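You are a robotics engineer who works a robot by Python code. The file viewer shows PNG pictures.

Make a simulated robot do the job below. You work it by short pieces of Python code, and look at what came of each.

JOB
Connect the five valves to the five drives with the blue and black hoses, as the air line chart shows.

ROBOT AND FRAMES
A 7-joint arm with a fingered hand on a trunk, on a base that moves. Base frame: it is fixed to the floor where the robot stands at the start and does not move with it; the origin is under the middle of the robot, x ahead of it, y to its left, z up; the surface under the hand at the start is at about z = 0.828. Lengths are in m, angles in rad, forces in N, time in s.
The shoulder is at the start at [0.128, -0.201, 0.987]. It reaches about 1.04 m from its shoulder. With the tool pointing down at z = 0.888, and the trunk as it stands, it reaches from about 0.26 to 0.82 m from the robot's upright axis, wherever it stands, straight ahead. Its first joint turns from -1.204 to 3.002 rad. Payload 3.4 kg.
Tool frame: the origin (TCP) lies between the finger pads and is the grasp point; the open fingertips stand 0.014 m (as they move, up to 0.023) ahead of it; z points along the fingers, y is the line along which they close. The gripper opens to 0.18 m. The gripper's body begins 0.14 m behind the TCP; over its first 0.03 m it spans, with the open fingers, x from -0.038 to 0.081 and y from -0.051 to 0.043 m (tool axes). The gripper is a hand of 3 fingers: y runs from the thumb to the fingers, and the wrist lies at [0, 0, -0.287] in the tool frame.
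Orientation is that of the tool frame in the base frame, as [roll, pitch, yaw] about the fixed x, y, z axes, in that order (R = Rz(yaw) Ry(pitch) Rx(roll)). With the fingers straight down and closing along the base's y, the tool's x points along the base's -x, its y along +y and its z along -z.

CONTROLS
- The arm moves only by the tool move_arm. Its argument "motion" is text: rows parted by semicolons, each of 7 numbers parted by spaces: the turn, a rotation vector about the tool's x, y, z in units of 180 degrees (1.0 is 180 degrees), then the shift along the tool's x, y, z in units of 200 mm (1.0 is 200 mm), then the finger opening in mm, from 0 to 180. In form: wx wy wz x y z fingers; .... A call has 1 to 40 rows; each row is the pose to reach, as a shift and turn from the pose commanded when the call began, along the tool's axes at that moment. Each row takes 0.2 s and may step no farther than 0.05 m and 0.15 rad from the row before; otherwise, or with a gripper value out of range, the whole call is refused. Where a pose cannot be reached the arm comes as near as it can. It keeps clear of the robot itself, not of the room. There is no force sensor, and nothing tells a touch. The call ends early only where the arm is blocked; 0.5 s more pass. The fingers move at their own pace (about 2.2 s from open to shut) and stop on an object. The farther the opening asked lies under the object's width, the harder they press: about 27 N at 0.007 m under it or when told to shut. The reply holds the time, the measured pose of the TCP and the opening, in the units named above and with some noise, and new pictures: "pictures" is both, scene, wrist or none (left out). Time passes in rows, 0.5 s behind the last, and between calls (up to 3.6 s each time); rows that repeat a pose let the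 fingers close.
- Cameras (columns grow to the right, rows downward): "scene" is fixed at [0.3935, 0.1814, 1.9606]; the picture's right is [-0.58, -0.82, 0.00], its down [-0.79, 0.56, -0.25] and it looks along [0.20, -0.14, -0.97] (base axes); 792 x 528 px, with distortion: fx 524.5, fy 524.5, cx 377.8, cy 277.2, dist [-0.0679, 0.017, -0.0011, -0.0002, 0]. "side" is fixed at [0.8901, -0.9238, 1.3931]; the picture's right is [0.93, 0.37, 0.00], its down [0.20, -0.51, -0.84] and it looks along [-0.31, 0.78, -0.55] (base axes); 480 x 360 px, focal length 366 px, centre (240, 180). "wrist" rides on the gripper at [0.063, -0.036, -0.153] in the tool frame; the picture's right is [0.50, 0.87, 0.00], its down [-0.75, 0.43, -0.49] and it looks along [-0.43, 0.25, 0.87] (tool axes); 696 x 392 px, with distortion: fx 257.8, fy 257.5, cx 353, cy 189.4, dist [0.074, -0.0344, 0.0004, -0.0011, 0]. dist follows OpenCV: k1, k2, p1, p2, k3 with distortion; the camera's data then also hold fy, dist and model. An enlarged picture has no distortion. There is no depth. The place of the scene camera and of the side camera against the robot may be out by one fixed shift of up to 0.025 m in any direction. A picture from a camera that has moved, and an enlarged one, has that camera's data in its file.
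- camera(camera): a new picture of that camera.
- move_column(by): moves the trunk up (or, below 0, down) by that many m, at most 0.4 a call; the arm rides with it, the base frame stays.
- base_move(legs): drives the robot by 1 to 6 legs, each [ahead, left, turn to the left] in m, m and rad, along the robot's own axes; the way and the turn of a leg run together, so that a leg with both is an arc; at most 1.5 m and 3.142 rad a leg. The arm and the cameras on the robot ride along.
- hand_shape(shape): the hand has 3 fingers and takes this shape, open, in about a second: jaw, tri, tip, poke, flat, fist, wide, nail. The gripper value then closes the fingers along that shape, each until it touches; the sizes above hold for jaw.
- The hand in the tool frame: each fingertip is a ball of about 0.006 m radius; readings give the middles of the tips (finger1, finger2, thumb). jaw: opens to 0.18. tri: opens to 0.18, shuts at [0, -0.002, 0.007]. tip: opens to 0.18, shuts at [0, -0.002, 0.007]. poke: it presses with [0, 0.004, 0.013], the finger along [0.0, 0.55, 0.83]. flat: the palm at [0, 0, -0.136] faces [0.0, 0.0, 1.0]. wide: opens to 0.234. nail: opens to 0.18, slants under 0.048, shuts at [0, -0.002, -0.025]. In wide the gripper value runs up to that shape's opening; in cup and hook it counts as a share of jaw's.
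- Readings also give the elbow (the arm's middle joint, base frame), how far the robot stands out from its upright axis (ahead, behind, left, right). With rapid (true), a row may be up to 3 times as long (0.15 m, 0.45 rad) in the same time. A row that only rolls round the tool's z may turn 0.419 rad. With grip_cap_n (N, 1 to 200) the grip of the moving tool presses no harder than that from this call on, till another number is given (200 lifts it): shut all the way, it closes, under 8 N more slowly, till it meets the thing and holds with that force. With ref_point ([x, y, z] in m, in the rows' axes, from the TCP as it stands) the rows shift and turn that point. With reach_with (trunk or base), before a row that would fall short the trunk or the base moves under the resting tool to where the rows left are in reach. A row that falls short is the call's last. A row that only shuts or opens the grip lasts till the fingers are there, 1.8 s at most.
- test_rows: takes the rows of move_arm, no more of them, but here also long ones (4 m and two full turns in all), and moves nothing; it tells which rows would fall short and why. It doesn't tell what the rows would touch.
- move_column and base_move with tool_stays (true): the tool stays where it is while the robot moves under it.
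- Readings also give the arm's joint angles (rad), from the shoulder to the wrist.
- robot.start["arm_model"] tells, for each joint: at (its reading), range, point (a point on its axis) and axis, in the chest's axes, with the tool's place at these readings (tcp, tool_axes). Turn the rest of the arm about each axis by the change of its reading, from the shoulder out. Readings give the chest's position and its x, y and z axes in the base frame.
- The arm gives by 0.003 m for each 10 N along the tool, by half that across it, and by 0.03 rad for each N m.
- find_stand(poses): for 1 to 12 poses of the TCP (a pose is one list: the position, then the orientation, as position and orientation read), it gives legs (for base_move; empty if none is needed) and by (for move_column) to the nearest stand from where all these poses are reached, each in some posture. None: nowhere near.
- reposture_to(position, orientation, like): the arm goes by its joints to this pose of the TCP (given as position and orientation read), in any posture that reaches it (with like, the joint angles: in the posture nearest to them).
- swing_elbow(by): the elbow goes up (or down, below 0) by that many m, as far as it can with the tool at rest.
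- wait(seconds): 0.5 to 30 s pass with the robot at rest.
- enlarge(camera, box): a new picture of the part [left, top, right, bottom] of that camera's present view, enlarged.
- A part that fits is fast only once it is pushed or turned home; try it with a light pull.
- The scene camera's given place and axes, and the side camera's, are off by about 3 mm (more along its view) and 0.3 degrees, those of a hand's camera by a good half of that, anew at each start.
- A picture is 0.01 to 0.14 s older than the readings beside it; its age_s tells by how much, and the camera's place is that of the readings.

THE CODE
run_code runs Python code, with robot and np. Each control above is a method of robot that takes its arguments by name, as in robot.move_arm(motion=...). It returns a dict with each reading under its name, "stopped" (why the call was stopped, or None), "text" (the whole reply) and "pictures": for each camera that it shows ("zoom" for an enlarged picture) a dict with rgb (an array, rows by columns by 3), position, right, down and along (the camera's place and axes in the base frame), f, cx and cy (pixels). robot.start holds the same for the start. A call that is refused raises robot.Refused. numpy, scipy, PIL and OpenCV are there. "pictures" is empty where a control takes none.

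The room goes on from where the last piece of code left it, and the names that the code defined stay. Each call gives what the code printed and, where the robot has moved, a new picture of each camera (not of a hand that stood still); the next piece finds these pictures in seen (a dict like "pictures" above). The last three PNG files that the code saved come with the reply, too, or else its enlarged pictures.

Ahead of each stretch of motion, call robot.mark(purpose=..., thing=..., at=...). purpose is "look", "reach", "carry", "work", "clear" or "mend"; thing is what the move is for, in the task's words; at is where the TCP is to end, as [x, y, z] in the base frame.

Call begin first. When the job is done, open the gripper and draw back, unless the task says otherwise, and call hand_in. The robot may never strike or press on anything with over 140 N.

Request:
begin()

```text
The code runs in /workdir/runs/start0.
clock: 0.0
position: [0.5011, -0.153, 1.0546]
orientation: [3.141, -0.002, -3.141]
width: 0.1799
shape: jaw
fingertips: [[0.0826, 0.0481, 0.0065], [-0.0827, 0.0484, 0.0072], [0.0, -0.0962, 0.0065]]
joint angles: [2.618, 0.738, -1.531, 1.625, -1.011, 2.011, 2.595]
elbow: [0.3663, -0.438, 1.1808]
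trunk travel left (down, up): [-0.1, 0.442]
robot x, y, heading: [0.0009, -0.0038, 0.002]
stands out: [0.614, 0.255, 0.235, 0.515]
chest position: [0.1144, -0.0039, 0.9927]
chest axes: [[0.9295, 0.0015, -0.3687], [0.0, 1.0, 0.0041], [0.3688, -0.0038, 0.9295]]
at 0 s; pictures: scene, wrist, side
```

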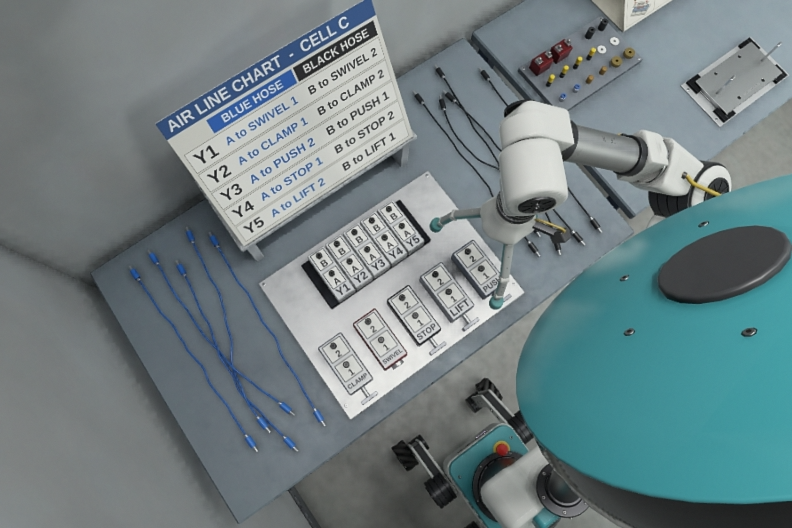

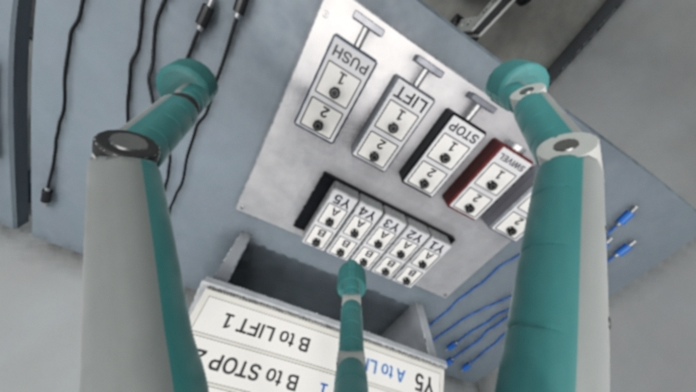

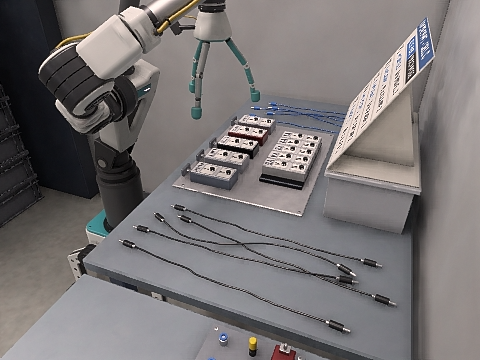

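```python
import os, json
print(os.getcwd())
print({k:(v if k!='pictures' else None) for k,v in robot.start.items()})
for k,v in robot.start['pictures'].items():
    print(k,{a:b for a,b in v.items() if a!='rgb'})
from PIL import Image
r=robot.enlarge(camera='scene',box=[150,0,420,260]); Image.fromarray(r['pictures']['zoom']['rgb']).save('a.png')
print(r['pictures']['zoom']['rgb'].shape, r['text'])
r=robot.enlarge(camera='scene',box=[290,180,450,320]); Image.fromarray(r['pictures']['zoom']['rgb']).save('b.png')
r=robot.enlarge(camera='scene',box=[300,230,530,420]); Image.fromarray(r['pictures']['zoom']['rgb']).save('c.png')
```

```text
/workdir/runs/start0
{'stopped': None, 'text': 'clock: 0.0\nposition: [0.5011, -0.153, 1.0546]\norientation: [3.141, -0.002, -3.141]\nwidth: 0.1799\nshape: jaw\nfingertips: [[0.0826, 0.0481, 0.0065], [-0.0827, 0.0484, 0.0072], [0.0, -0.0962, 0.0065]]\njoint angles: [2.618, 0.738, -1.531, 1.625, -1.011, 2.011, 2.595]\nelbow: [0.3663, -0.438, 1.1808]\ntrunk travel left (down, up): [-0.1, 0.442]\nrobot x, y, heading: [0.0009, -0.0038, 0.002]\nstands out: [0.614, 0.255, 0.235, 0.515]\nchest position: [0.1144, -0.0039, 0.9927]\nchest axes: [[0.9295, 0.0015, -0.3687], [0.0, 1.0, 0.0041], [0.3688, -0.0038, 0.9295]]', 'clock': 0.0, 'position': [0.5011, -0.153, 1.0546], 'orientation': [3.141, -0.002, -3.141], 'width': 0.1799, 'shape': 'jaw', 'fingertips': [[0.0826, 0.0481, 0.0065], [-0.0827, 0.0484, 0.0072], [0.0, -0.0962, 0.0065]], 'joint angles': [2.618, 0.738, -1.531, 1.625, -1.011, 2.011, 2.595], 'elbow': [0.3663, -0.438, 1.1808], 'trunk travel left (down, up)': [-0.1, 0.442], 'robot x, y, heading': [0.0009, -0.0038, 0.002], 'stands out': [0.614, 0.255, 0.235, 0.515], 'chest position': [0.1144, -0.0039, 0.9927], 'chest axes': [[0.9295, 0.0015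, -0.3687], [0.0, 1.0, 0.0041], [0.3688, -0.0038, 0.9295]], 'pictures': None, 'arm_model': {'at': [2.6173, 0.7388, -1.53118, 1.62577, -1.01072, 2.01027, 2.59496], 'range': [[-1.15192, 2.96706], [-0.40143, 2.56563], [-2.56563, 2.56563], [0.03491, 2.51327], [-2.86234, 2.86234], [-2.00713, 2.00713], [-3.00197, 3.00197]], 'point': [[0.0148, -0.122, -0.0003], [0.0147, -0.1969, 0.0], [0.0569, -0.2745, 0.0744], [0.1651, -0.4315, 0.2673], [0.2092, -0.3635, 0.3532], [0.2244, -0.1415, 0.4682], [0.2449, -0.1419, 0.4172]], 'axis': [[-0.0015, -1.0, 0.0038], [0.8681, -0.0032, -0.4963], [0.3659, -0.6715, 0.6444], [-0.8807, -0.0261, 0.4729], [0.2802, 0.7763, 0.5646], [-0.7914, 0.5197, -0.3219], [0.3725, -0.0074, -0.928]], 'slides': [False, False, False, False, False, False, False], 'tcp': [0.3314, -0.1437, 0.2017], 'tool_axes': [[-0.928, -0.0001, -0.3725], [0.0027, 1.0, -0.0069], [0.3725, -0.0074, -0.928]]}}
scene {'position': array([0.3935, 0.1814, 1.9606]), 'right': array([-0.5785, -0.8157,  0.    ]), 'down': array([-0.79  ,  0.5602, -0.2492]), 'along': array([ 0.2033, -0.1442, -0.9685]), 'f': 524.5, 'cx': 377.8, 'cy': 277.2, 'fy': 524.5, 'dist': array([-0.0679,  0.017 , -0.0011, -0.0002,  0.    ]), 'model': 'radial', 'age_s': 0.027}
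wrist {'position': array([ 0.4404, -0.1869,  1.2079]), 'right': array([-0.4997,  0.8662,  0.0012]), 'down': array([0.7541, 0.4343, 0.4926]), 'along': array([ 0.4261,  0.247 , -0.8703]), 'f': 257.8, 'cx': 353.0, 'cy': 189.4, 'fy': 257.5, 'dist': array([ 0.074 , -0.0344,  0.0004, -0.0011,  0.    ]), 'model': 'radial', 'age_s': 0.015}
side {'position': array([ 0.8901, -0.9238,  1.3931]), 'right': array([0.9287, 0.3709, 0.    ]), 'down': array([ 0.2038, -0.5102, -0.8355]), 'along': array([-0.3099,  0.7759, -0.5494]), 'f': 365.6, 'cx': 240.0, 'cy': 180.0, 'age_s': 0.039}
(524, 792, 3) 1.96 times; it has an f, cx and cy of its own
at 0 s; pictures: a.png, b.png, c.png
```

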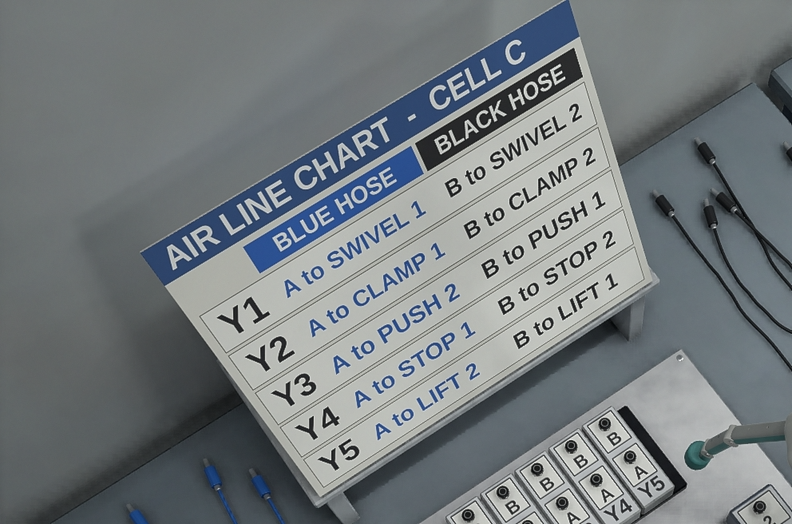

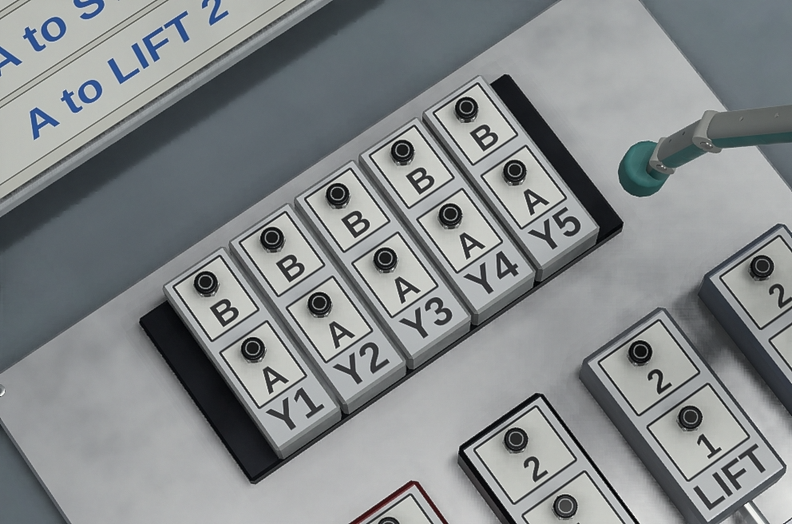

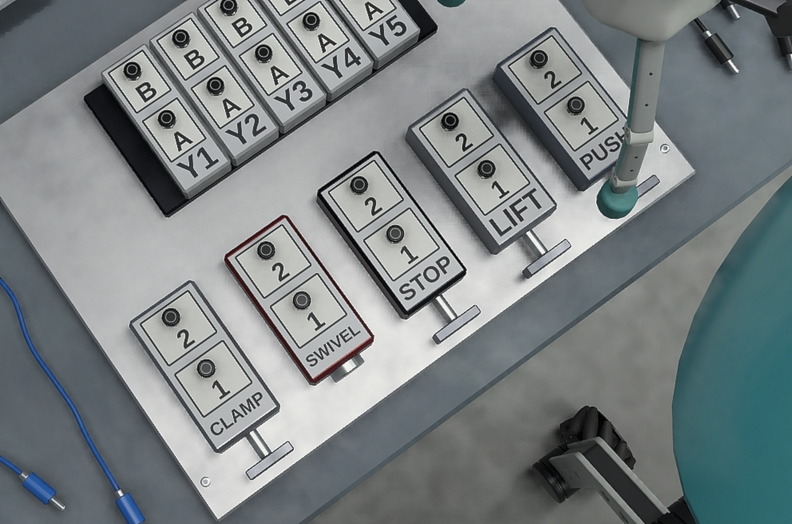

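```python
def zoom(cam,box,name=None):
    r=robot.enlarge(camera=cam,box=[float(b) for b in box]); p=r['pictures']['zoom']
    if name: Image.fromarray(p['rgb']).save(name)
    return p
zoom('scene',[110,210,350,470],'a.png')
zoom('scene',[400,50,620,270],'b.png')
zoom('side',[100,180,420,350],'c.png')
```

```text
at 0 s; pictures: a.png, b.png, c.png
```

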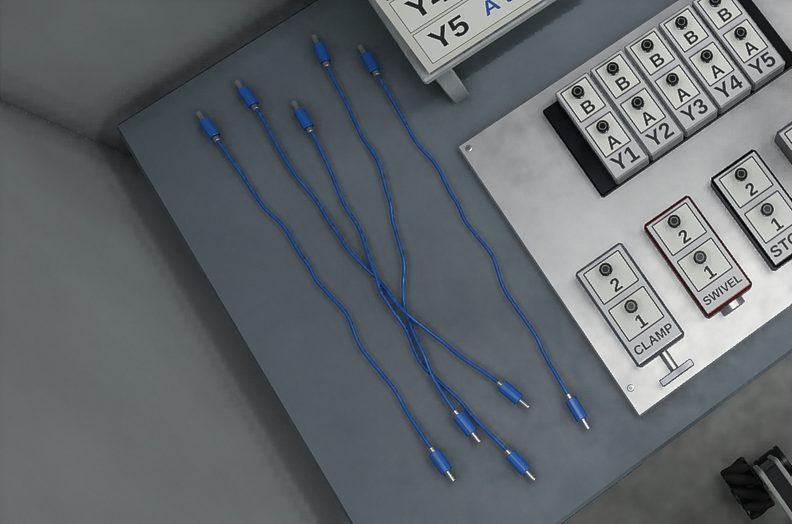

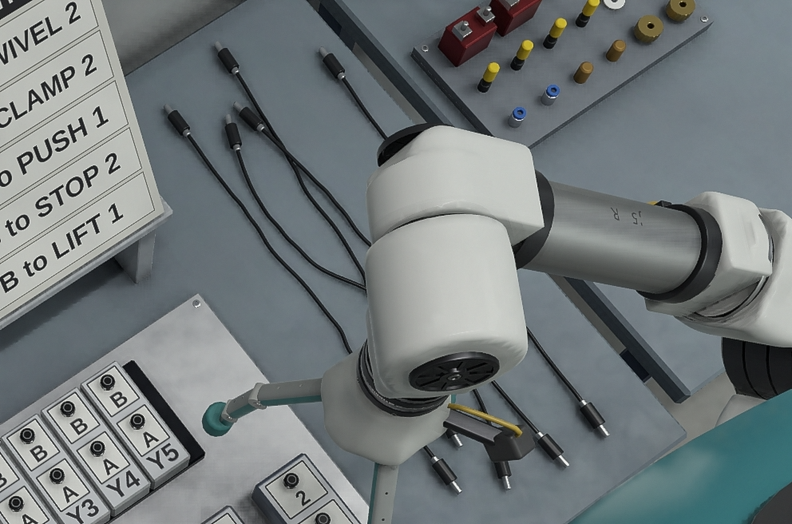

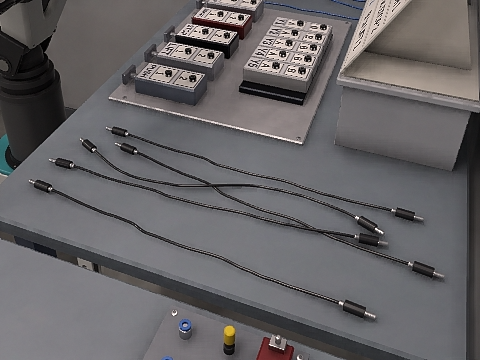

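```python
zoom('side',[310,245,400,310],'a.png')
zoom('side',[170,100,330,215],'b.png')
zoom('scene',[230,385,340,460],'c.png')
```

```text
at 0 s; pictures: a.png, b.png, c.png
```

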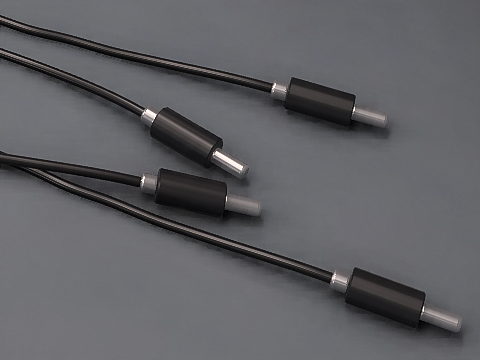

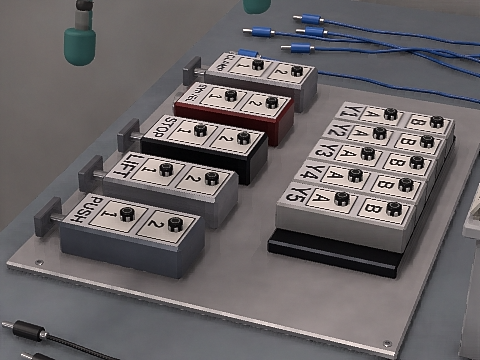

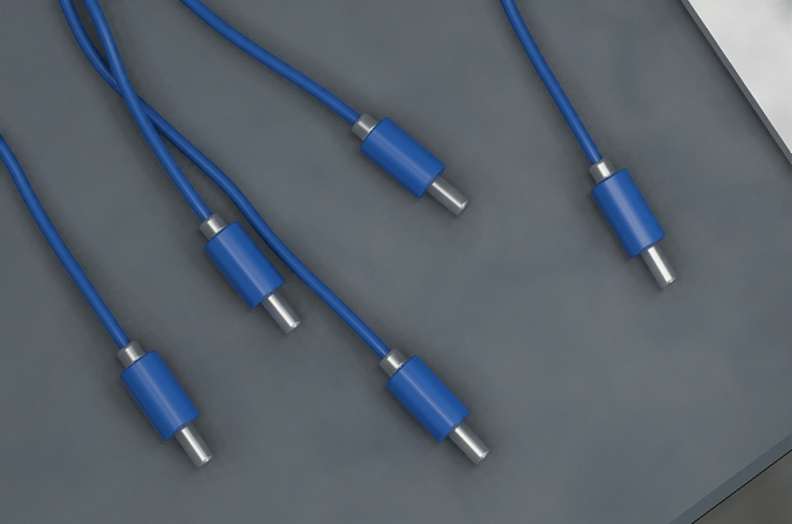

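```python
zoom('side',[170,20,290,130],'a.png')
zoom('wrist',[260,170,460,330],'b.png')
zoom('side',[255,150,325,195],'c.png')
```

```text
at 0 s; pictures: a.png, b.png, c.png
```

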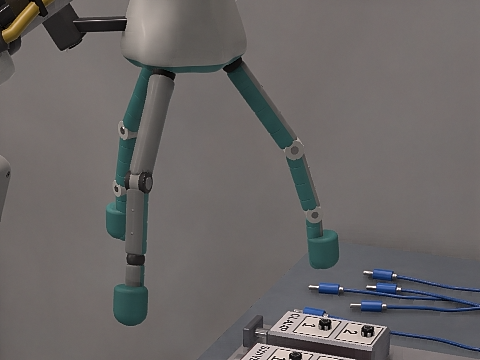

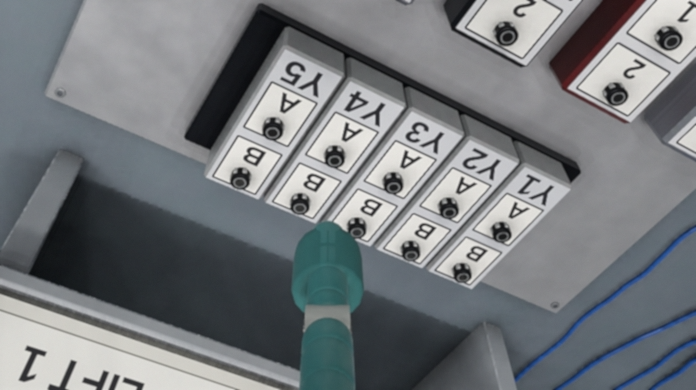

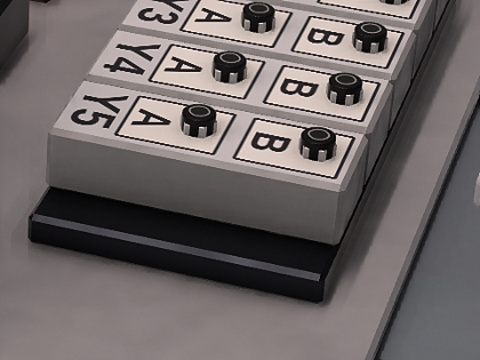

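```python
zoom('side',[180,65,280,130],'a.png')
zoom('wrist',[120,40,260,140],'b.png')
zoom('scene',[410,190,550,320],'c.png')
```

```text
at 0 s; pictures: a.png, b.png, c.png
```

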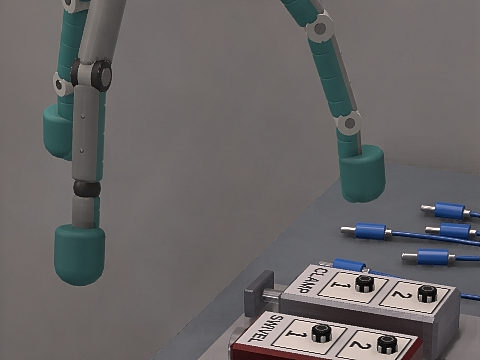

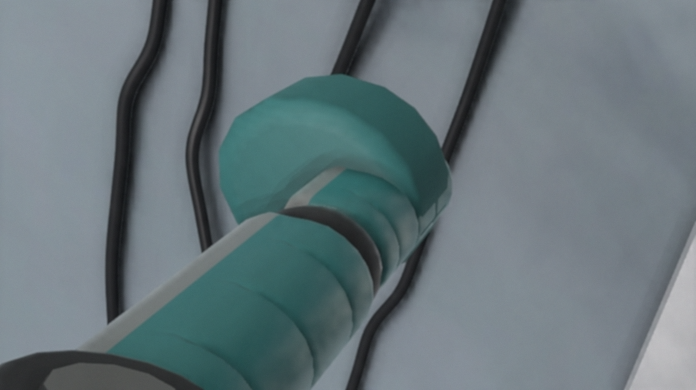

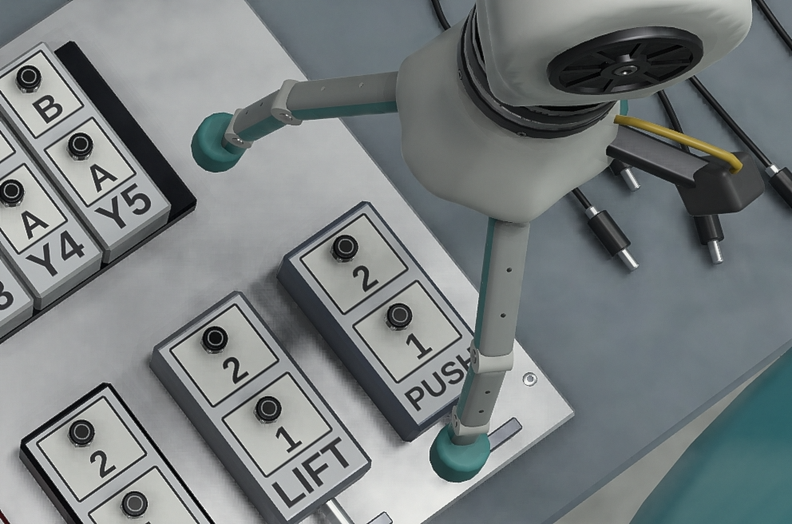

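```python
import cv2
from scipy.spatial.transform import Rotation as Rot
from scipy.optimize import least_squares
np.set_printoptions(precision=4,suppress=True,linewidth=160)
def camR(p): 
    M=np.array([p['right'],p['down'],p['along']],float); u,s,vt=np.linalg.svd(M); return u@vt
def proj(p,X):
    X=np.atleast_2d(np.array(X,float)); c=(X-np.array(p['position']))@camR(p).T
    x=c[:,0]/c[:,2]; y=c[:,1]/c[:,2]
    if 'dist' in p and p['dist'] is not None:
        k1,k2,p1,p2,k3=p['dist']; r2=x*x+y*y; f=1+k1*r2+k2*r2**2+k3*r2**3
        x,y=x*f+2*p1*x*y+p2*(r2+2*x*x), y*f+p1*(r2+2*y*y)+2*p2*x*y
    return np.stack([p['f']*x+p['cx'],p.get('fy',p['f'])*y+p['cy']],1)
def ray(p,uv):
    uv=np.array(uv,float).reshape(-1,2)
    K=np.array([[p['f'],0,p['cx']],[0,p.get('fy',p['f']),p['cy']],[0,0,1]])
    if 'dist' in p and p['dist'] is not None:
        n=cv2.undistortPoints(uv.reshape(-1,1,2),K,np.array(p['dist'],float)).reshape(-1,2)
    else: n=(uv-[p['cx'],p['cy']])/[p['f'],p.get('fy',p['f'])]
    d=np.c_[n,np.ones(len(n))]@camR(p); return d/np.linalg.norm(d,axis=1,keepdims=True)
def onz(p,uv,z):
    d=ray(p,uv); o=np.array(p['position']); return o+d*((z-o[2])/d[:,2])[:,None]
def tri(obs):
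    A=np.zeros((3,3));b=np.zeros(3)
    for p,uv in obs:
        d=ray(p,uv)[0];M=np.eye(3)-np.outer(d,d);A+=M;b+=M@np.array(p['position'])
    X=np.linalg.solve(A,b)
    return X,[float(np.linalg.norm(np.cross(X-np.array(p['position']),ray(p,uv)[0]))) for p,uv in obs]
def Rof(r): return Rot.from_euler('xyz',r['orientation']).as_matrix()
def draw(p,X,name,col=(255,0,0),rad=None):
    im=p['rgb'].copy()
    for x in np.atleast_2d(X):
        u=proj(p,x)[0]
        rr=3 if rad is None else rad*p['f']/((x-p['position'])@p['along'])
        cv2.circle(im,(int(u[0]*16),int(u[1]*16)),int(rr*16),col,1,cv2.LINE_AA,4)
    Image.fromarray(im).save(name)
s=robot.start; R0=Rof(s); P0=np.array(s['position'])
tips=np.array(s['fingertips'])@R0.T+P0
print(tips)
p=zoom('side',[180,65,280,130]); print({a:b for a,b in p.items() if a!='rgb'}); draw(p,tips,'a.png',rad=0.006)
p=zoom('scene',[410,190,550,320]); print({a:b for a,b in p.items() if a!='rgb'}); draw(p,tips,'b.png',rad=0.006)
p=robot.camera(camera='wrist')['pictures']['wrist']; draw(p,tips,'c.png',rad=0.006)
```

```text
[[ 0.4185 -0.1049  1.0483]
 [ 0.5838 -0.1045  1.0473]
 [ 0.5011 -0.2492  1.048 ]]
{'position': array([ 0.8901, -0.9238,  1.3931]), 'right': array([0.9287, 0.3709, 0.    ]), 'down': array([ 0.2038, -0.5102, -0.8355]), 'along': array([-0.3099,  0.7759, -0.5494]), 'f': 1754.7, 'cx': 288.0, 'cy': 576.0, 'age_s': 0.039}
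{'position': array([0.3935, 0.1814, 1.9606]), 'right': array([-0.5785, -0.8157,  0.    ]), 'down': array([-0.79  ,  0.5602, -0.2492]), 'along': array([ 0.2033, -0.1442, -0.9685]), 'f': 2095.9, 'cx': -15.5, 'cy': 351.1, 'age_s': 0.027}
at 0 s; pictures: a.png, b.png, c.png
```

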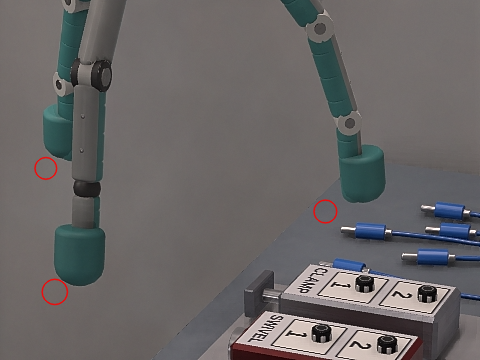

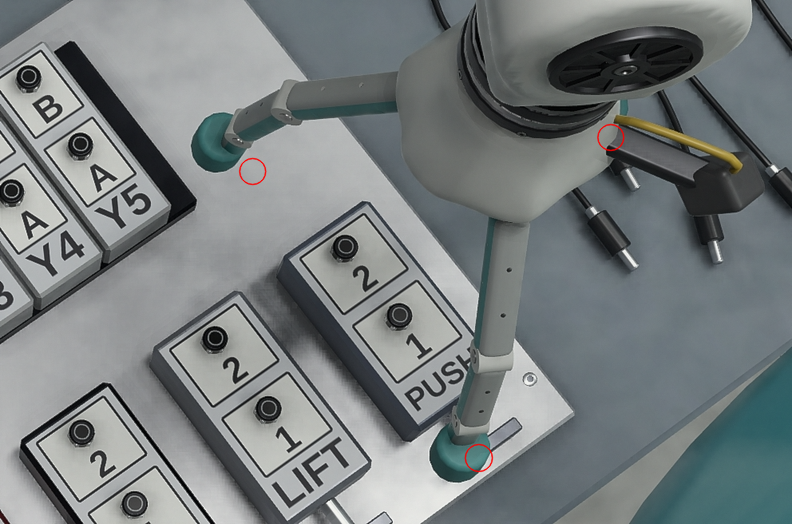

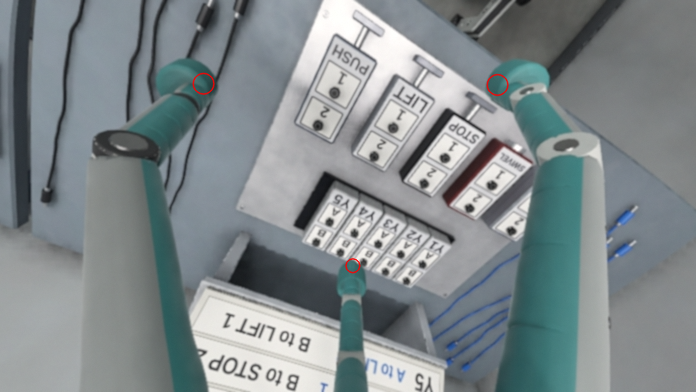

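```python
def up(p,box,k,name):
    im=Image.fromarray(p['rgb']).crop(box); im=im.resize((im.width*k,im.height*k),Image.BICUBIC); im.save(name)
p=zoom('side',[215,60,295,120]); up(p,(150,110,330,290),5,'a.png')
p=zoom('wrist',[294,245,410,310],'b.png')
p=zoom('side',[156,70,236,130]); up(p,(170,70,330,330),4,'c.png')
```

```text
at 0 s; pictures: a.png, b.png, c.png
```

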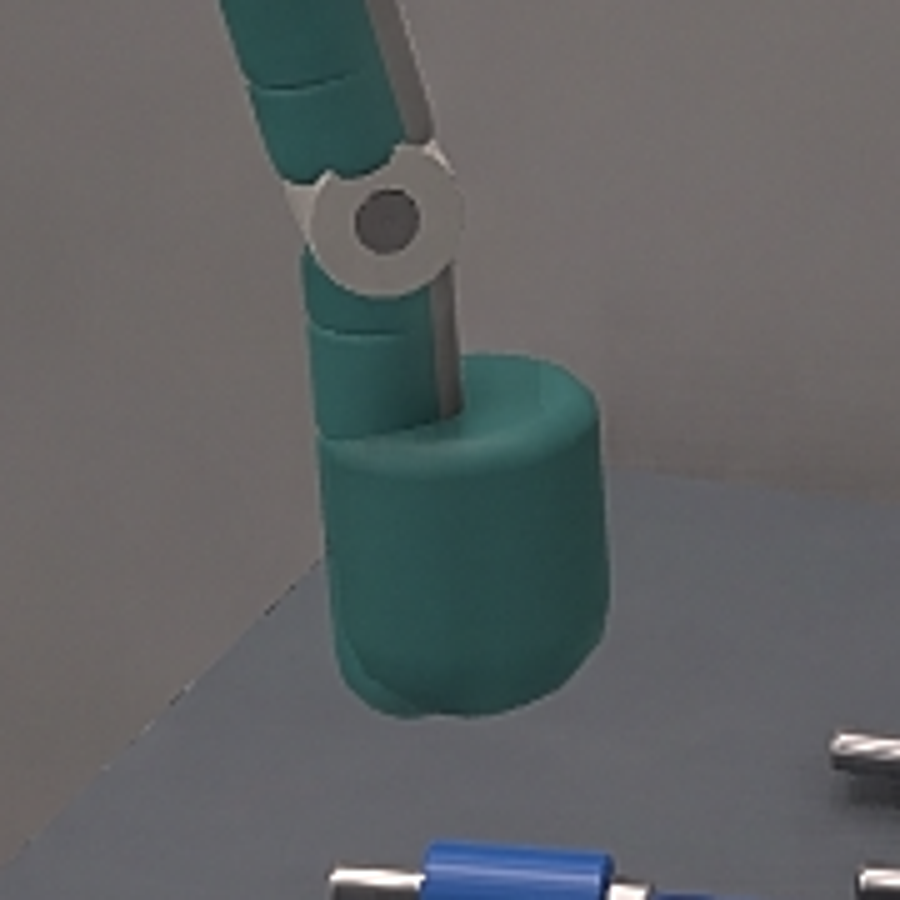

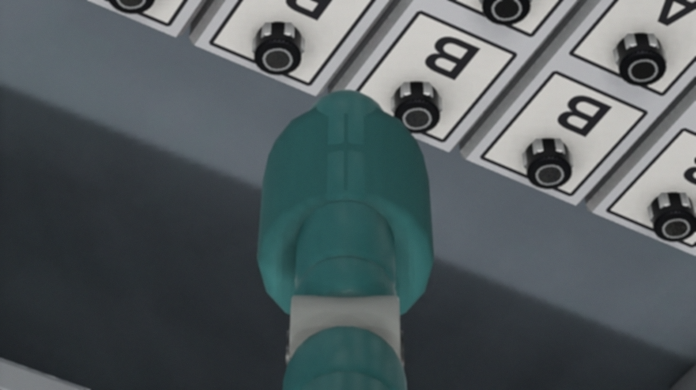

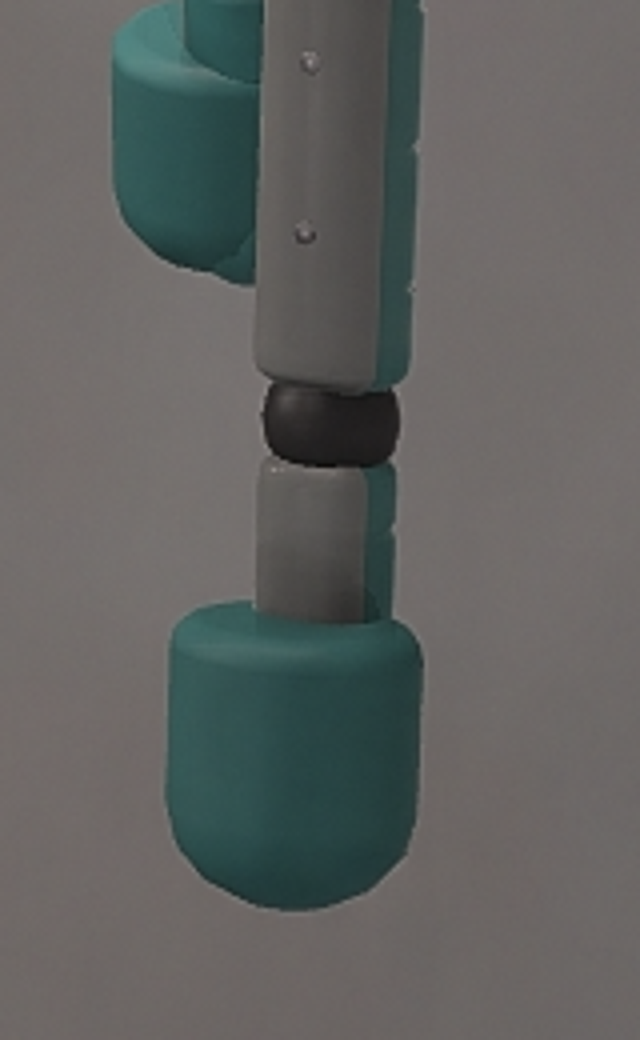

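```python
Zb=zoom('scene',[290,180,450,320]); Zc=zoom('scene',[300,230,530,420]); Zs=zoom('side',[170,100,330,215])
sc={'Y1B':(Zb,(205,281)),'Y2B':(Zb,(271,237)),'Y3B':(Zb,(337,193)),'Y4B':(Zb,(402,150)),'Y5B':(Zb,(467,107)),
'Y1A':(Zb,(252,347)),'Y2A':(Zb,(319,302)),'Y3A':(Zb,(385,258)),'Y4A':(Zb,(450,214)),'Y5A':(Zb,(515,170)),
'CLAMP2':(Zc,(170,316)),'CLAMP1':(Zc,(205,368)),'SWIVEL2':(Zc,(266,250)),'SWIVEL1':(Zc,(302,300)),'STOP2':(Zc,(359,185)),'STOP1':(Zc,(395,233)),
'LIFT2':(Zc,(450,120)),'LIFT1':(Zc,(487,167)),'PUSH2':(Zc,(539,58)),'PUSH1':(Zc,(576,104))}
sd={'Y1B':(437,118),'Y2B':(428,137),'Y3B':(417,158),'Y4B':(406,181),'Y5B':(394,206),'Y1A':(391,111),'Y2A':(380,130),'Y3A':(368,150),'Y4A':(356,172),'Y5A':(342,197),
'CLAMP2':(297,68),'CLAMP1':(258,62),'SWIVEL2':(272,100),'SWIVEL1':(231,93),'STOP2':(244,136),'STOP1':(201,128),'LIFT2':(212,176),'LIFT1':(166,167),'PUSH2':(176,222),'PUSH1':(127,211)}
P3={}
for k in sc:
    X,e=tri([sc[k],(Zs,sd[k])]); P3[k]=X; print(k,X,np.round(e,4))
W0=robot.camera(camera='wrist')['pictures']['wrist']
draw(W0,np.array(list(P3.values())),'a.png')
```

```text
Y1B [0.7313 0.0965 0.8892] [0.0004 0.0004]
Y2B [0.7316 0.051  0.8895] [0.0007 0.0007]
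Y3B [0.7314 0.0047 0.8895] [0.0005 0.0005]
Y4B [ 0.7316 -0.0413  0.8888] [0.0006 0.0006]
Y5B [ 0.7317 -0.0879  0.8881] [0.0006 0.0006]
Y1A [0.6836 0.0964 0.8884] [0.0003 0.0003]
Y2A [0.6837 0.0504 0.8885] [0.0005 0.0005]
Y3A [0.6834 0.0046 0.8886] [0.0005 0.0005]
Y4A [ 0.6838 -0.0413  0.8883] [0.0008 0.0008]
Y5A [ 0.684  -0.0881  0.887 ] [0.0006 0.0006]
CLAMP2 [0.5552 0.1802 0.8806] [0. 0.]
CLAMP1 [0.5081 0.1807 0.88  ] [0.0001 0.0001]
SWIVEL2 [0.5551 0.0923 0.8798] [0.0006 0.0006]
SWIVEL1 [0.5081 0.0921 0.8799] [0.0007 0.0007]
STOP2 [0.5554 0.0046 0.8791] [0.0008 0.0008]
STOP1 [0.5089 0.0042 0.8795] [0.0007 0.0007]
LIFT2 [ 0.556  -0.0839  0.8797] [0.0006 0.0006]
LIFT1 [ 0.5091 -0.0847  0.8801] [0.0004 0.0004]
PUSH2 [ 0.5563 -0.1717  0.8793] [0.001 0.001]
PUSH1 [ 0.5091 -0.1721  0.8803] [0.0006 0.0006]
at 0 s; pictures: a.png
```

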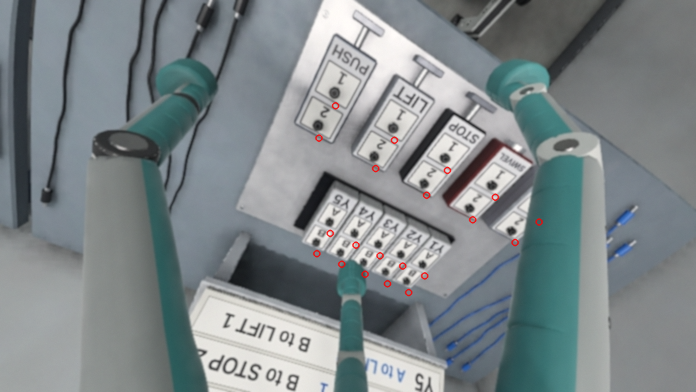

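```python
def zoom_at(cam,X,base=None,k=6):
    b=base if base is not None else robot.camera(camera=cam)['pictures'][cam]
    H,W=b['rgb'].shape[:2]; u=proj(b,X)[0]; w,h=W/k,H/k
    x0=min(max(u[0]-w/2,0),W-w); y0=min(max(u[1]-h/2,0),H-h)
    return zoom(cam,[x0,y0,x0+w,y0+h])
def rect(p,C,half=0.012,res=0.0001,ex=(0,-1,0),ey=(-1,0,0)):
    n=int(round(half/res)); g=np.arange(-n,n+1)*res
    U,V=np.meshgrid(g,g); X=np.array(C)+U[...,None]*np.array(ex,float)+V[...,None]*np.array(ey,float)
    uv=proj(p,X.reshape(-1,3)).reshape(U.shape+(2,)).astype(np.float32)
    return cv2.remap(p['rgb'],uv[...,0],uv[...,1],cv2.INTER_CUBIC)
# rough shift from wrist picks
wp={'PUSH1':(335,93),'PUSH2':(318,126),'LIFT1':(394,128),'LIFT2':(374,156),'STOP1':(446,158),'STOP2':(424,184),'SWIVEL1':(493,186),'SWIVEL2':(470,208),'Y5B':(315,243),'Y1B':(406,282),'Y1A':(422,265)}
f=lambda d:np.concatenate([proj(W0,P3[k]+d)[0]-wp[k] for k in wp])
d0=least_squares(f,np.zeros(3)).x; print(d0,np.abs(f(d0)).max())
S0=robot.camera(camera='scene')['pictures']['scene']; D0=robot.camera(camera='side')['pictures']['side']
ims=[]
for k in ['PUSH1','LIFT2','Y5A','Y1B']:
    ims.append(np.vstack([rect(zoom_at('scene',P3[k],S0),P3[k]),rect(zoom_at('side',P3[k],D0),P3[k]),rect(zoom_at('wrist',P3[k]+d0,W0),P3[k]+d0)]))
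Image.fromarray(np.hstack(ims)).save('a.png')
```

```text
[-0.0102 -0.0072 -0.0114] 1.3058196718226895
at 0 s; pictures: a.png
```

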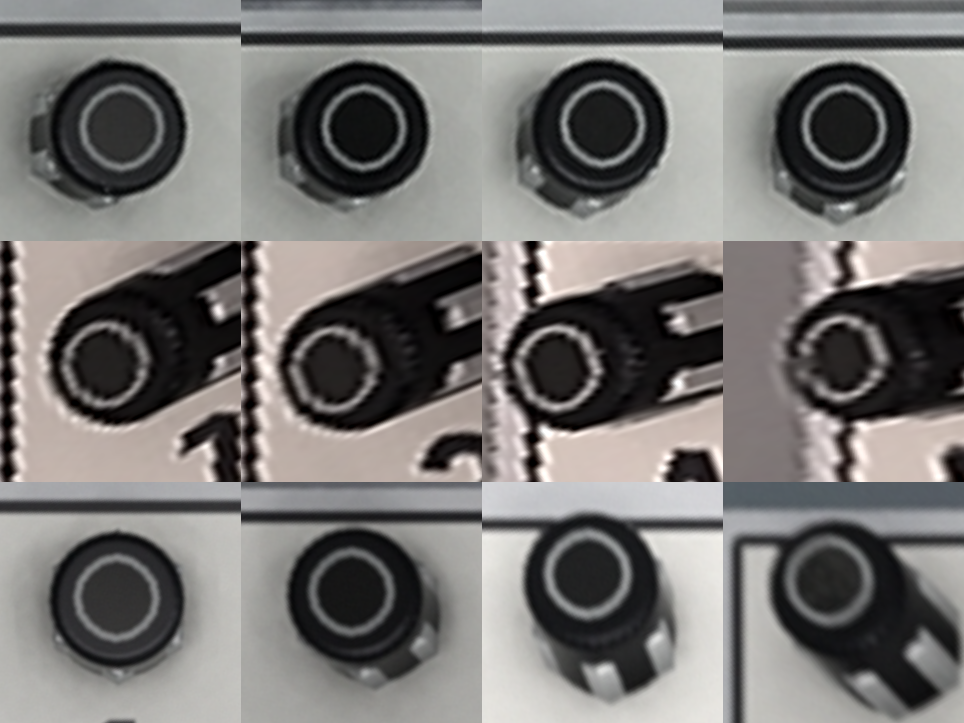

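```python
def ringfit(p,C,half=0.012,res=0.0001,r0=0.00395,dbg=False):
    im=rect(p,C,half,res).astype(np.float32).mean(2)
    n=int(0.0056/res); g=np.arange(-n,n+1)*res; rr=np.hypot(*np.meshgrid(g,g))
    T=np.exp(-((rr-r0)/0.0004)**2); m=((rr<0.0054)).astype(np.float32)
    c=cv2.matchTemplate(im,T.astype(np.float32),cv2.TM_CCOEFF_NORMED,mask=m); c=np.nan_to_num(c,nan=-1,posinf=-1,neginf=-1)
    i,j=np.unravel_index(c.argmax(),c.shape); di=dj=0
    if 0<i<c.shape[0]-1 and 0<j<c.shape[1]-1:
        di=0.5*(c[i-1,j]-c[i+1,j])/(c[i-1,j]-2*c[i,j]+c[i+1,j]); dj=0.5*(c[i,j-1]-c[i,j+1])/(c[i,j-1]-2*c[i,j]+c[i,j+1])
    N=int(round(half/res)); X=np.array(C)+(j+dj+n-N)*res*np.array([0,-1,0])+(i+di+n-N)*res*np.array([-1,0,0])
    return X,float(c.max())
def strip(p): return {a:b for a,b in p.items() if a!='rgb'}
OBS=[]
for k in P3:
    line=k
    for cam,b,dd in (('scene',S0,0),('side',D0,0),('wrist',W0,d0)):
        p=zoom_at(cam,P3[k]+dd,b); X,sc_=ringfit(p,P3[k]+dd)
        line+=f' {cam} {sc_:.2f} {np.round((X-P3[k]-dd)[:2]*1000,1)}'
        if sc_>0.6: OBS.append((k,cam,strip(p),proj(p,X)[0]))
    print(line)
```

```text
Y1B scene 0.94 [-0.6 -0.1] side 0.82 [0.3 0.2] wrist 0.89 [2.2 1.4]
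Y2B scene 0.94 [-1.  -0.5] side 0.82 [ 0.3 -0.9] wrist 0.89 [1.7 0.5]
Y3B scene 0.94 [-0.7 -0.2] side 0.85 [ 0.7 -0.5] wrist 0.89 [2.  0.5]
Y4B scene 0.95 [-0.5 -0.3] side 0.88 [0.4 0.9] wrist 0.90 [2.4 0.6]
Y5B scene 0.94 [-0.2  0. ] side 0.91 [0.3 2.5] wrist 0.90 [2.8 1. ]
Y1A scene 0.94 [-0.8 -0.1] side 0.81 [-0.3  1.6] wrist 0.91 [2.2 2. ]
Y2A scene 0.94 [-0.8 -0. ] side 0.86 [-0.1  1.6] wrist 0.92 [2.1 1.8]
Y3A scene 0.95 [-0.4 -0.3] side 0.85 [0.3 1.1] wrist 0.92 [2.2 1. ]
Y4A scene 0.95 [-0.7 -0.5] side 0.88 [-0.1  1.6] wrist 0.93 [2.1 0.7]
Y5A scene 0.95 [-0.4 -0. ] side 0.88 [-0.6  4.5] wrist 0.94 [2.8 1.5]
CLAMP2 scene 0.93 [-0.5 -0.1] side 0.69 [-0.3  1.1] wrist 0.93 [1.3 2.5]
CLAMP1 scene 0.90 [-0.3 -0.5] side 0.75 [-0.6  1.7] wrist 0.21 [ 3.5 -0.2]
SWIVEL2 scene 0.95 [-0.2 -0.3] side 0.77 [-0.3  2.4] wrist 0.94 [1.8 2.2]
SWIVEL1 scene 0.91 [-0.3 -0.1] side 0.76 [-0.4  2.3] wrist 0.95 [1.3 2.2]
STOP2 scene 0.94 [-0.2 -0.7] side 0.80 [-0.8  3.3] wrist 0.96 [1.8 1.6]
STOP1 scene 0.92 [-0.7 -0.4] side 0.78 [-1.2  2.8] wrist 0.96 [0.8 1.7]
LIFT2 scene 0.94 [-0.7 -0.3] side 0.87 [-0.8  2.7] wrist 0.96 [1.1 1. ]
LIFT1 scene 0.94 [-0.9  0.5] side 0.86 [-0.7  2.5] wrist 0.96 [0.5 1.5]
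PUSH2 scene 0.94 [-0.7 -0.8] side 0.89 [-0.9  2.7] wrist 0.96 [ 1. -0.]
PUSH1 scene 0.93 [-0.7 -0.1] side 0.90 [-0.3  1.5] wrist 0.96 [0.5 0.4]
at 0 s; pictures: 098_zoom.png, 099_zoom.png, 100_zoom.png
```

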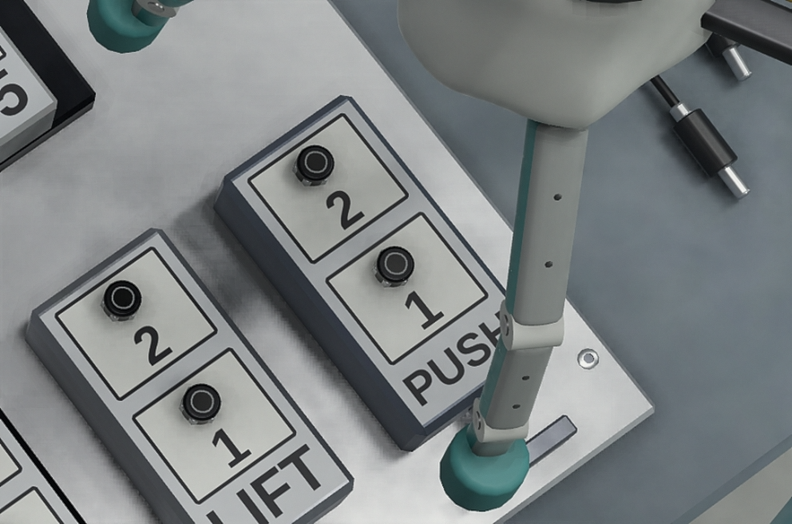

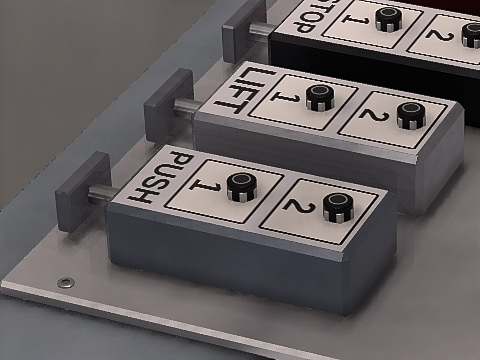

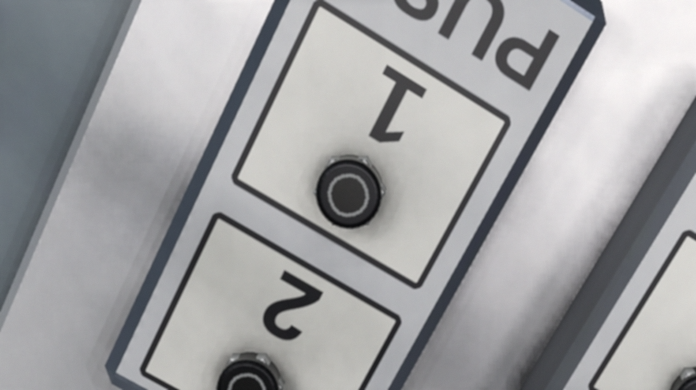

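```python
VN=['Y1','Y2','Y3','Y4','Y5']; DN=['CLAMP','SWIVEL','STOP','LIFT','PUSH']
def ports_from(g):
    x0,y0,zv,yaw,pv,dab,xd,yd,zd,pd,d12=g; c,s_=np.cos(yaw),np.sin(yaw); o={}
    for i,v in enumerate(VN):
        for j,a in enumerate('AB'):
            u,w=j*dab,(2-i)*pv; o[v+a]=np.array([x0+c*u-s_*w,y0+s_*u+c*w,zv])
    for i,v in enumerate(DN):
        for j,a in enumerate('12'):
            u,w=j*d12,(2-i)*pd; o[v+a]=np.array([xd+c*u-s_*w,yd+s_*u+c*w,zd])
    return o
def adj(p,c):
    q=dict(p); Q=Rot.from_rotvec(c[3:6]).as_matrix(); q['position']=np.array(p['position'])+c[:3]
    for a in ('right','down','along'): q[a]=Q@np.array(p[a])
    return q
def res(x):
    P=ports_from(x[:11]); sh=x[11:14]; C={'scene':x[14:20].copy(),'side':x[20:26].copy(),'wrist':x[26:32].copy()}
    r=[C['scene'][:3]/0.003,C['side'][:3]/0.003,C['wrist'][:3]/0.0015,C['scene'][3:]/0.004,C['side'][3:]/0.004,C['wrist'][3:]/0.003,sh/0.02]
    C['scene'][:3]+=sh; C['side'][:3]+=sh
    for k,cam,p,uv in OBS: r.append((proj(adj(p,C[cam]),P[k])[0]-uv)/0.3)
    return np.concatenate(r)
x0=np.r_[0.673,-0.003,0.877,0,0.046,0.048,0.498,-0.003,0.868,0.088,0.047,d0,np.zeros(18)]
o=least_squares(res,x0,x_scale=0.001); x=o.x
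print(x[:11],x[11:14],x[14:20],x[20:26],x[26:32],sep='\n'); print(np.std(o.fun[21:])*0.3)
cov=np.linalg.inv(o.jac.T@o.jac); print(np.sqrt(np.diag(cov))[:14])
PORT=ports_from(x[:11]); CAL={'scene':np.r_[x[14:17]+x[11:14],x[17:20]],'side':np.r_[x[20:23]+x[11:14],x[23:26]]}
for k in PORT: print(k,PORT[k])
def cz(cam,box,name=None): return adj(zoom(cam,box,name),CAL[cam])
def czat(cam,X,k=6):
    b={'scene':S0,'side':D0}[cam]; return adj(zoom_at(cam,X,adj(b,CAL[cam]),k),CAL[cam])
Sc=adj(S0,CAL['scene']); Dc=adj(D0,CAL['side'])
p=cz('side',[310,245,400,310]); q=cz('scene',[405,55,505,125])
Image.fromarray(p['rgb']).save('a.png'); Image.fromarray(q['rgb']).save('b.png')
```

```text
[ 0.6733 -0.0027  0.8784  0.0024  0.0461  0.0481  0.4981 -0.0031  0.8704  0.0881  0.0471]
[-0.011  -0.0088 -0.0099]
[ 0.0006 -0.0002  0.0009  0.0018 -0.0002  0.0006]
[-0.0009  0.     -0.0012  0.0007  0.     -0.0014]
[ 0.0001  0.      0.0001 -0.0011  0.002   0.0013]
0.10761802017077012
[0.0018 0.0017 0.0019 0.0018 0.0002 0.0002 0.0016 0.0016 0.0019 0.0003 0.0002 0.0028 0.0029 0.0031]
Y1A [0.673  0.0894 0.8784]
Y1B [0.7211 0.0895 0.8784]
Y2A [0.6732 0.0433 0.8784]
Y2B [0.7212 0.0434 0.8784]
Y3A [ 0.6733 -0.0027  0.8784]
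Y3B [ 0.7213 -0.0026  0.8784]
Y4A [ 0.6734 -0.0488  0.8784]
Y4B [ 0.7214 -0.0487  0.8784]
Y5A [ 0.6735 -0.0948  0.8784]
Y5B [ 0.7215 -0.0947  0.8784]
CLAMP1 [0.4977 0.1731 0.8704]
CLAMP2 [0.5447 0.1732 0.8704]
SWIVEL1 [0.4979 0.085  0.8704]
SWIVEL2 [0.5449 0.0851 0.8704]
STOP1 [ 0.4981 -0.0031  0.8704]
STOP2 [ 0.5451 -0.003   0.8704]
LIFT1 [ 0.4983 -0.0912  0.8704]
LIFT2 [ 0.5453 -0.0911  0.8704]
PUSH1 [ 0.4985 -0.1793  0.8704]
PUSH2 [ 0.5456 -0.1792  0.8704]
at 0 s; pictures: a.png, b.png
```

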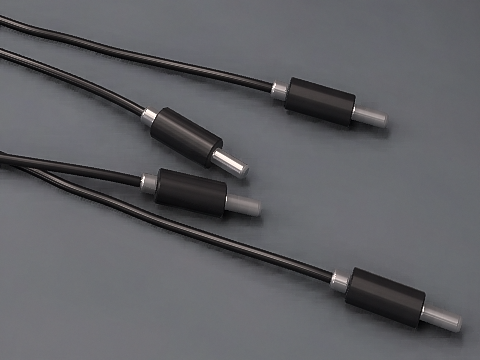

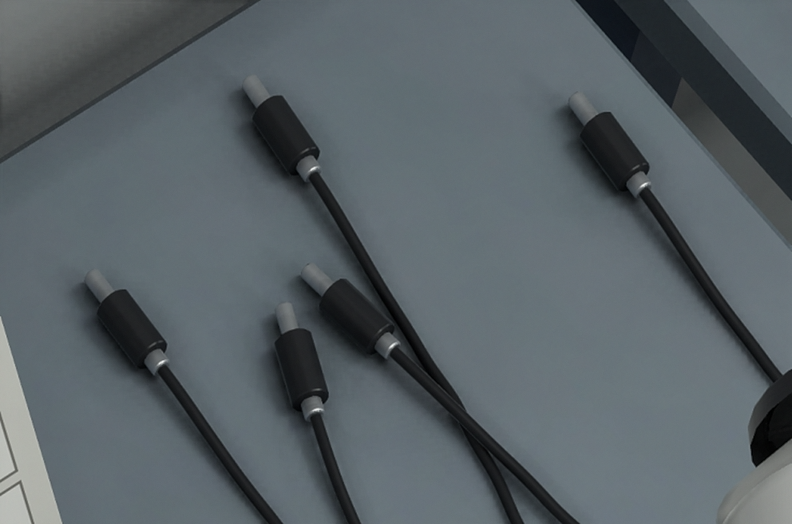

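```python
pairs=[((387,121),(92,273)),((274,90),(162,369)),((246,173),(285,305)),((143,113),(315,415)),((261,209),(308,266)),((141,182),(394,351)),((461,325),(250,78)),((333,279),(313,174))]
XS=[]
for a,b in pairs:
    X,e=tri([(p,a),(q,b)]); XS.append(X); print(X,np.round(e,4))
XS=np.array(XS); print(np.linalg.norm(XS[::2]-XS[1::2],axis=1))
def topmap(p,x0,x1,y0,y1,z,res=0.001,grid=0.1):
    xs=np.arange(x1,x0,-res); ys=np.arange(y1,y0,-res); Y,X=np.meshgrid(ys,xs)
    uv=proj(p,np.stack([X,Y,np.full_like(X,z)],-1).reshape(-1,3)).reshape(X.shape+(2,)).astype(np.float32)
    im=cv2.remap(p['rgb'],uv[...,0],uv[...,1],cv2.INTER_CUBIC)
    if grid:
        for gx in np.arange(np.ceil(x0/grid)*grid,x1,grid):
            r_=int(round((x1-gx)/res)); cv2.line(im,(0,r_),(8,r_),(255,255,0),1); cv2.putText(im,f'{gx:.2f}',(10,r_+4),0,0.4,(255,255,0),1)
            for gy in np.arange(np.ceil(y0/grid)*grid,y1,grid): cv2.drawMarker(im,(int(round((y1-gy)/res)),r_),(255,255,0),0,5)
        for gy in np.arange(np.ceil(y0/grid)*grid,y1,grid):
            c_=int(round((y1-gy)/res)); cv2.putText(im,f'{gy:.2f}',(c_-14,12),0,0.4,(255,255,0),1)
    return im
pp=cz('scene',[80,20,660,528])
Image.fromarray(topmap(Sc,0.3,1.05,-0.7,0.7,0.83,0.001)).save('a.png')
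```

```text
[ 0.9536 -0.3375  0.8271] [0.0001 0.0001]
[ 0.9116 -0.3356  0.8257] [0.0004 0.0004]
[ 0.9067 -0.3834  0.8265] [0.0003 0.0003]
[ 0.867  -0.3667  0.8263] [0.0004 0.0004]
[ 0.914  -0.3988  0.8265] [0.0001 0.0001]
[ 0.8713 -0.4025  0.8269] [0.0002 0.0002]
[ 0.9833 -0.4263  0.8273] [0.0001 0.0001]
[ 0.9412 -0.4216  0.8265] [0. 0.]
[0.0421 0.0431 0.0428 0.0424]
at 0 s; pictures: a.png
```

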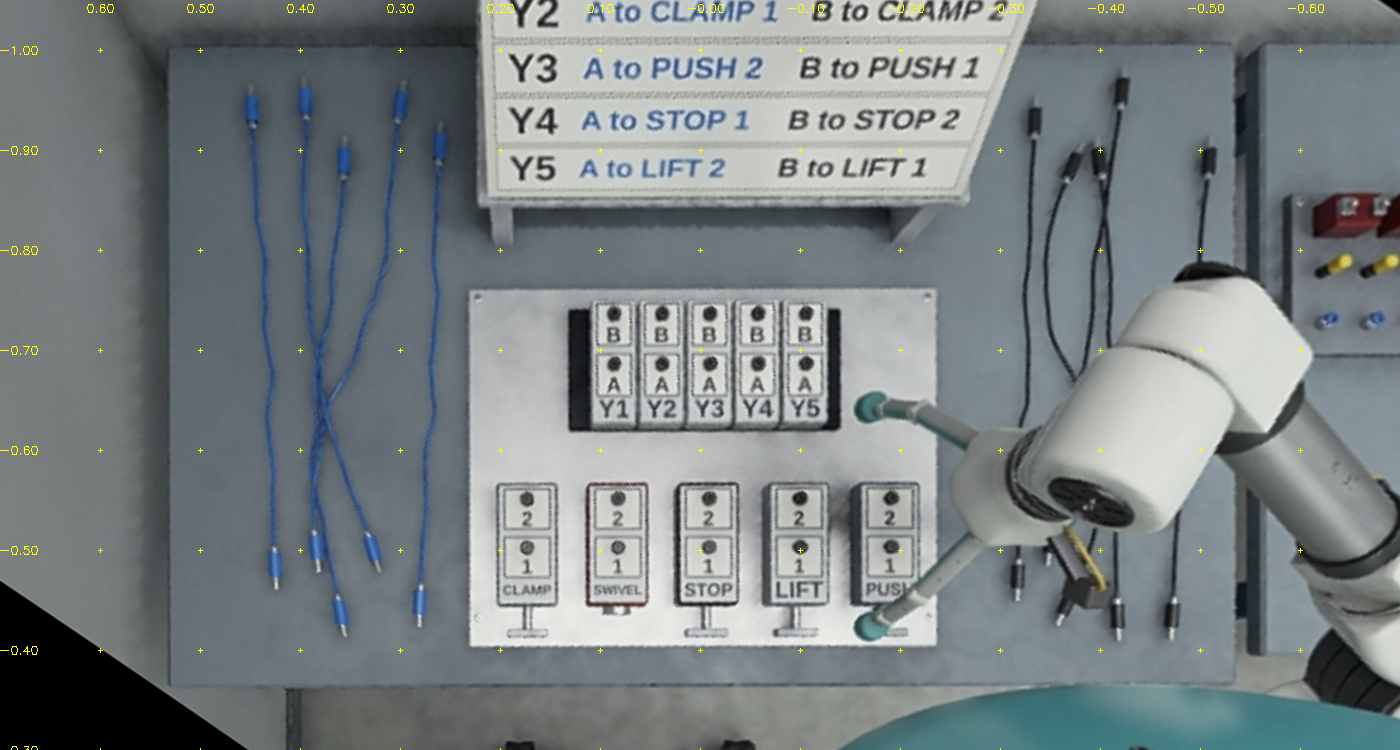

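```python
pa=cz('side',[0,0,240,290],'a.png'); pb=cz('side',[290,0,480,250],'b.png'); pc=cz('scene',[370,300,792,528],'c.png')
print(strip(pa),strip(pb))
```

```text
{'position': array([ 0.8782, -0.9325,  1.3821]), 'right': array([0.9292, 0.3696, 0.0002]), 'down': array([ 0.203 , -0.5099, -0.8359]), 'along': array([-0.3088,  0.7767, -0.5488]), 'f': 453.8, 'cx': 297.9, 'cy': 223.4, 'age_s': 0.039} {'position': array([ 0.8782, -0.9325,  1.3821]), 'right': array([0.9292, 0.3696, 0.0002]), 'down': array([ 0.203 , -0.5099, -0.8359]), 'along': array([-0.3088,  0.7767, -0.5488]), 'f': 526.4, 'cx': 134.4, 'cy': 259.2, 'age_s': 0.039}
at 0 s; pictures: a.png, b.png, c.png
```

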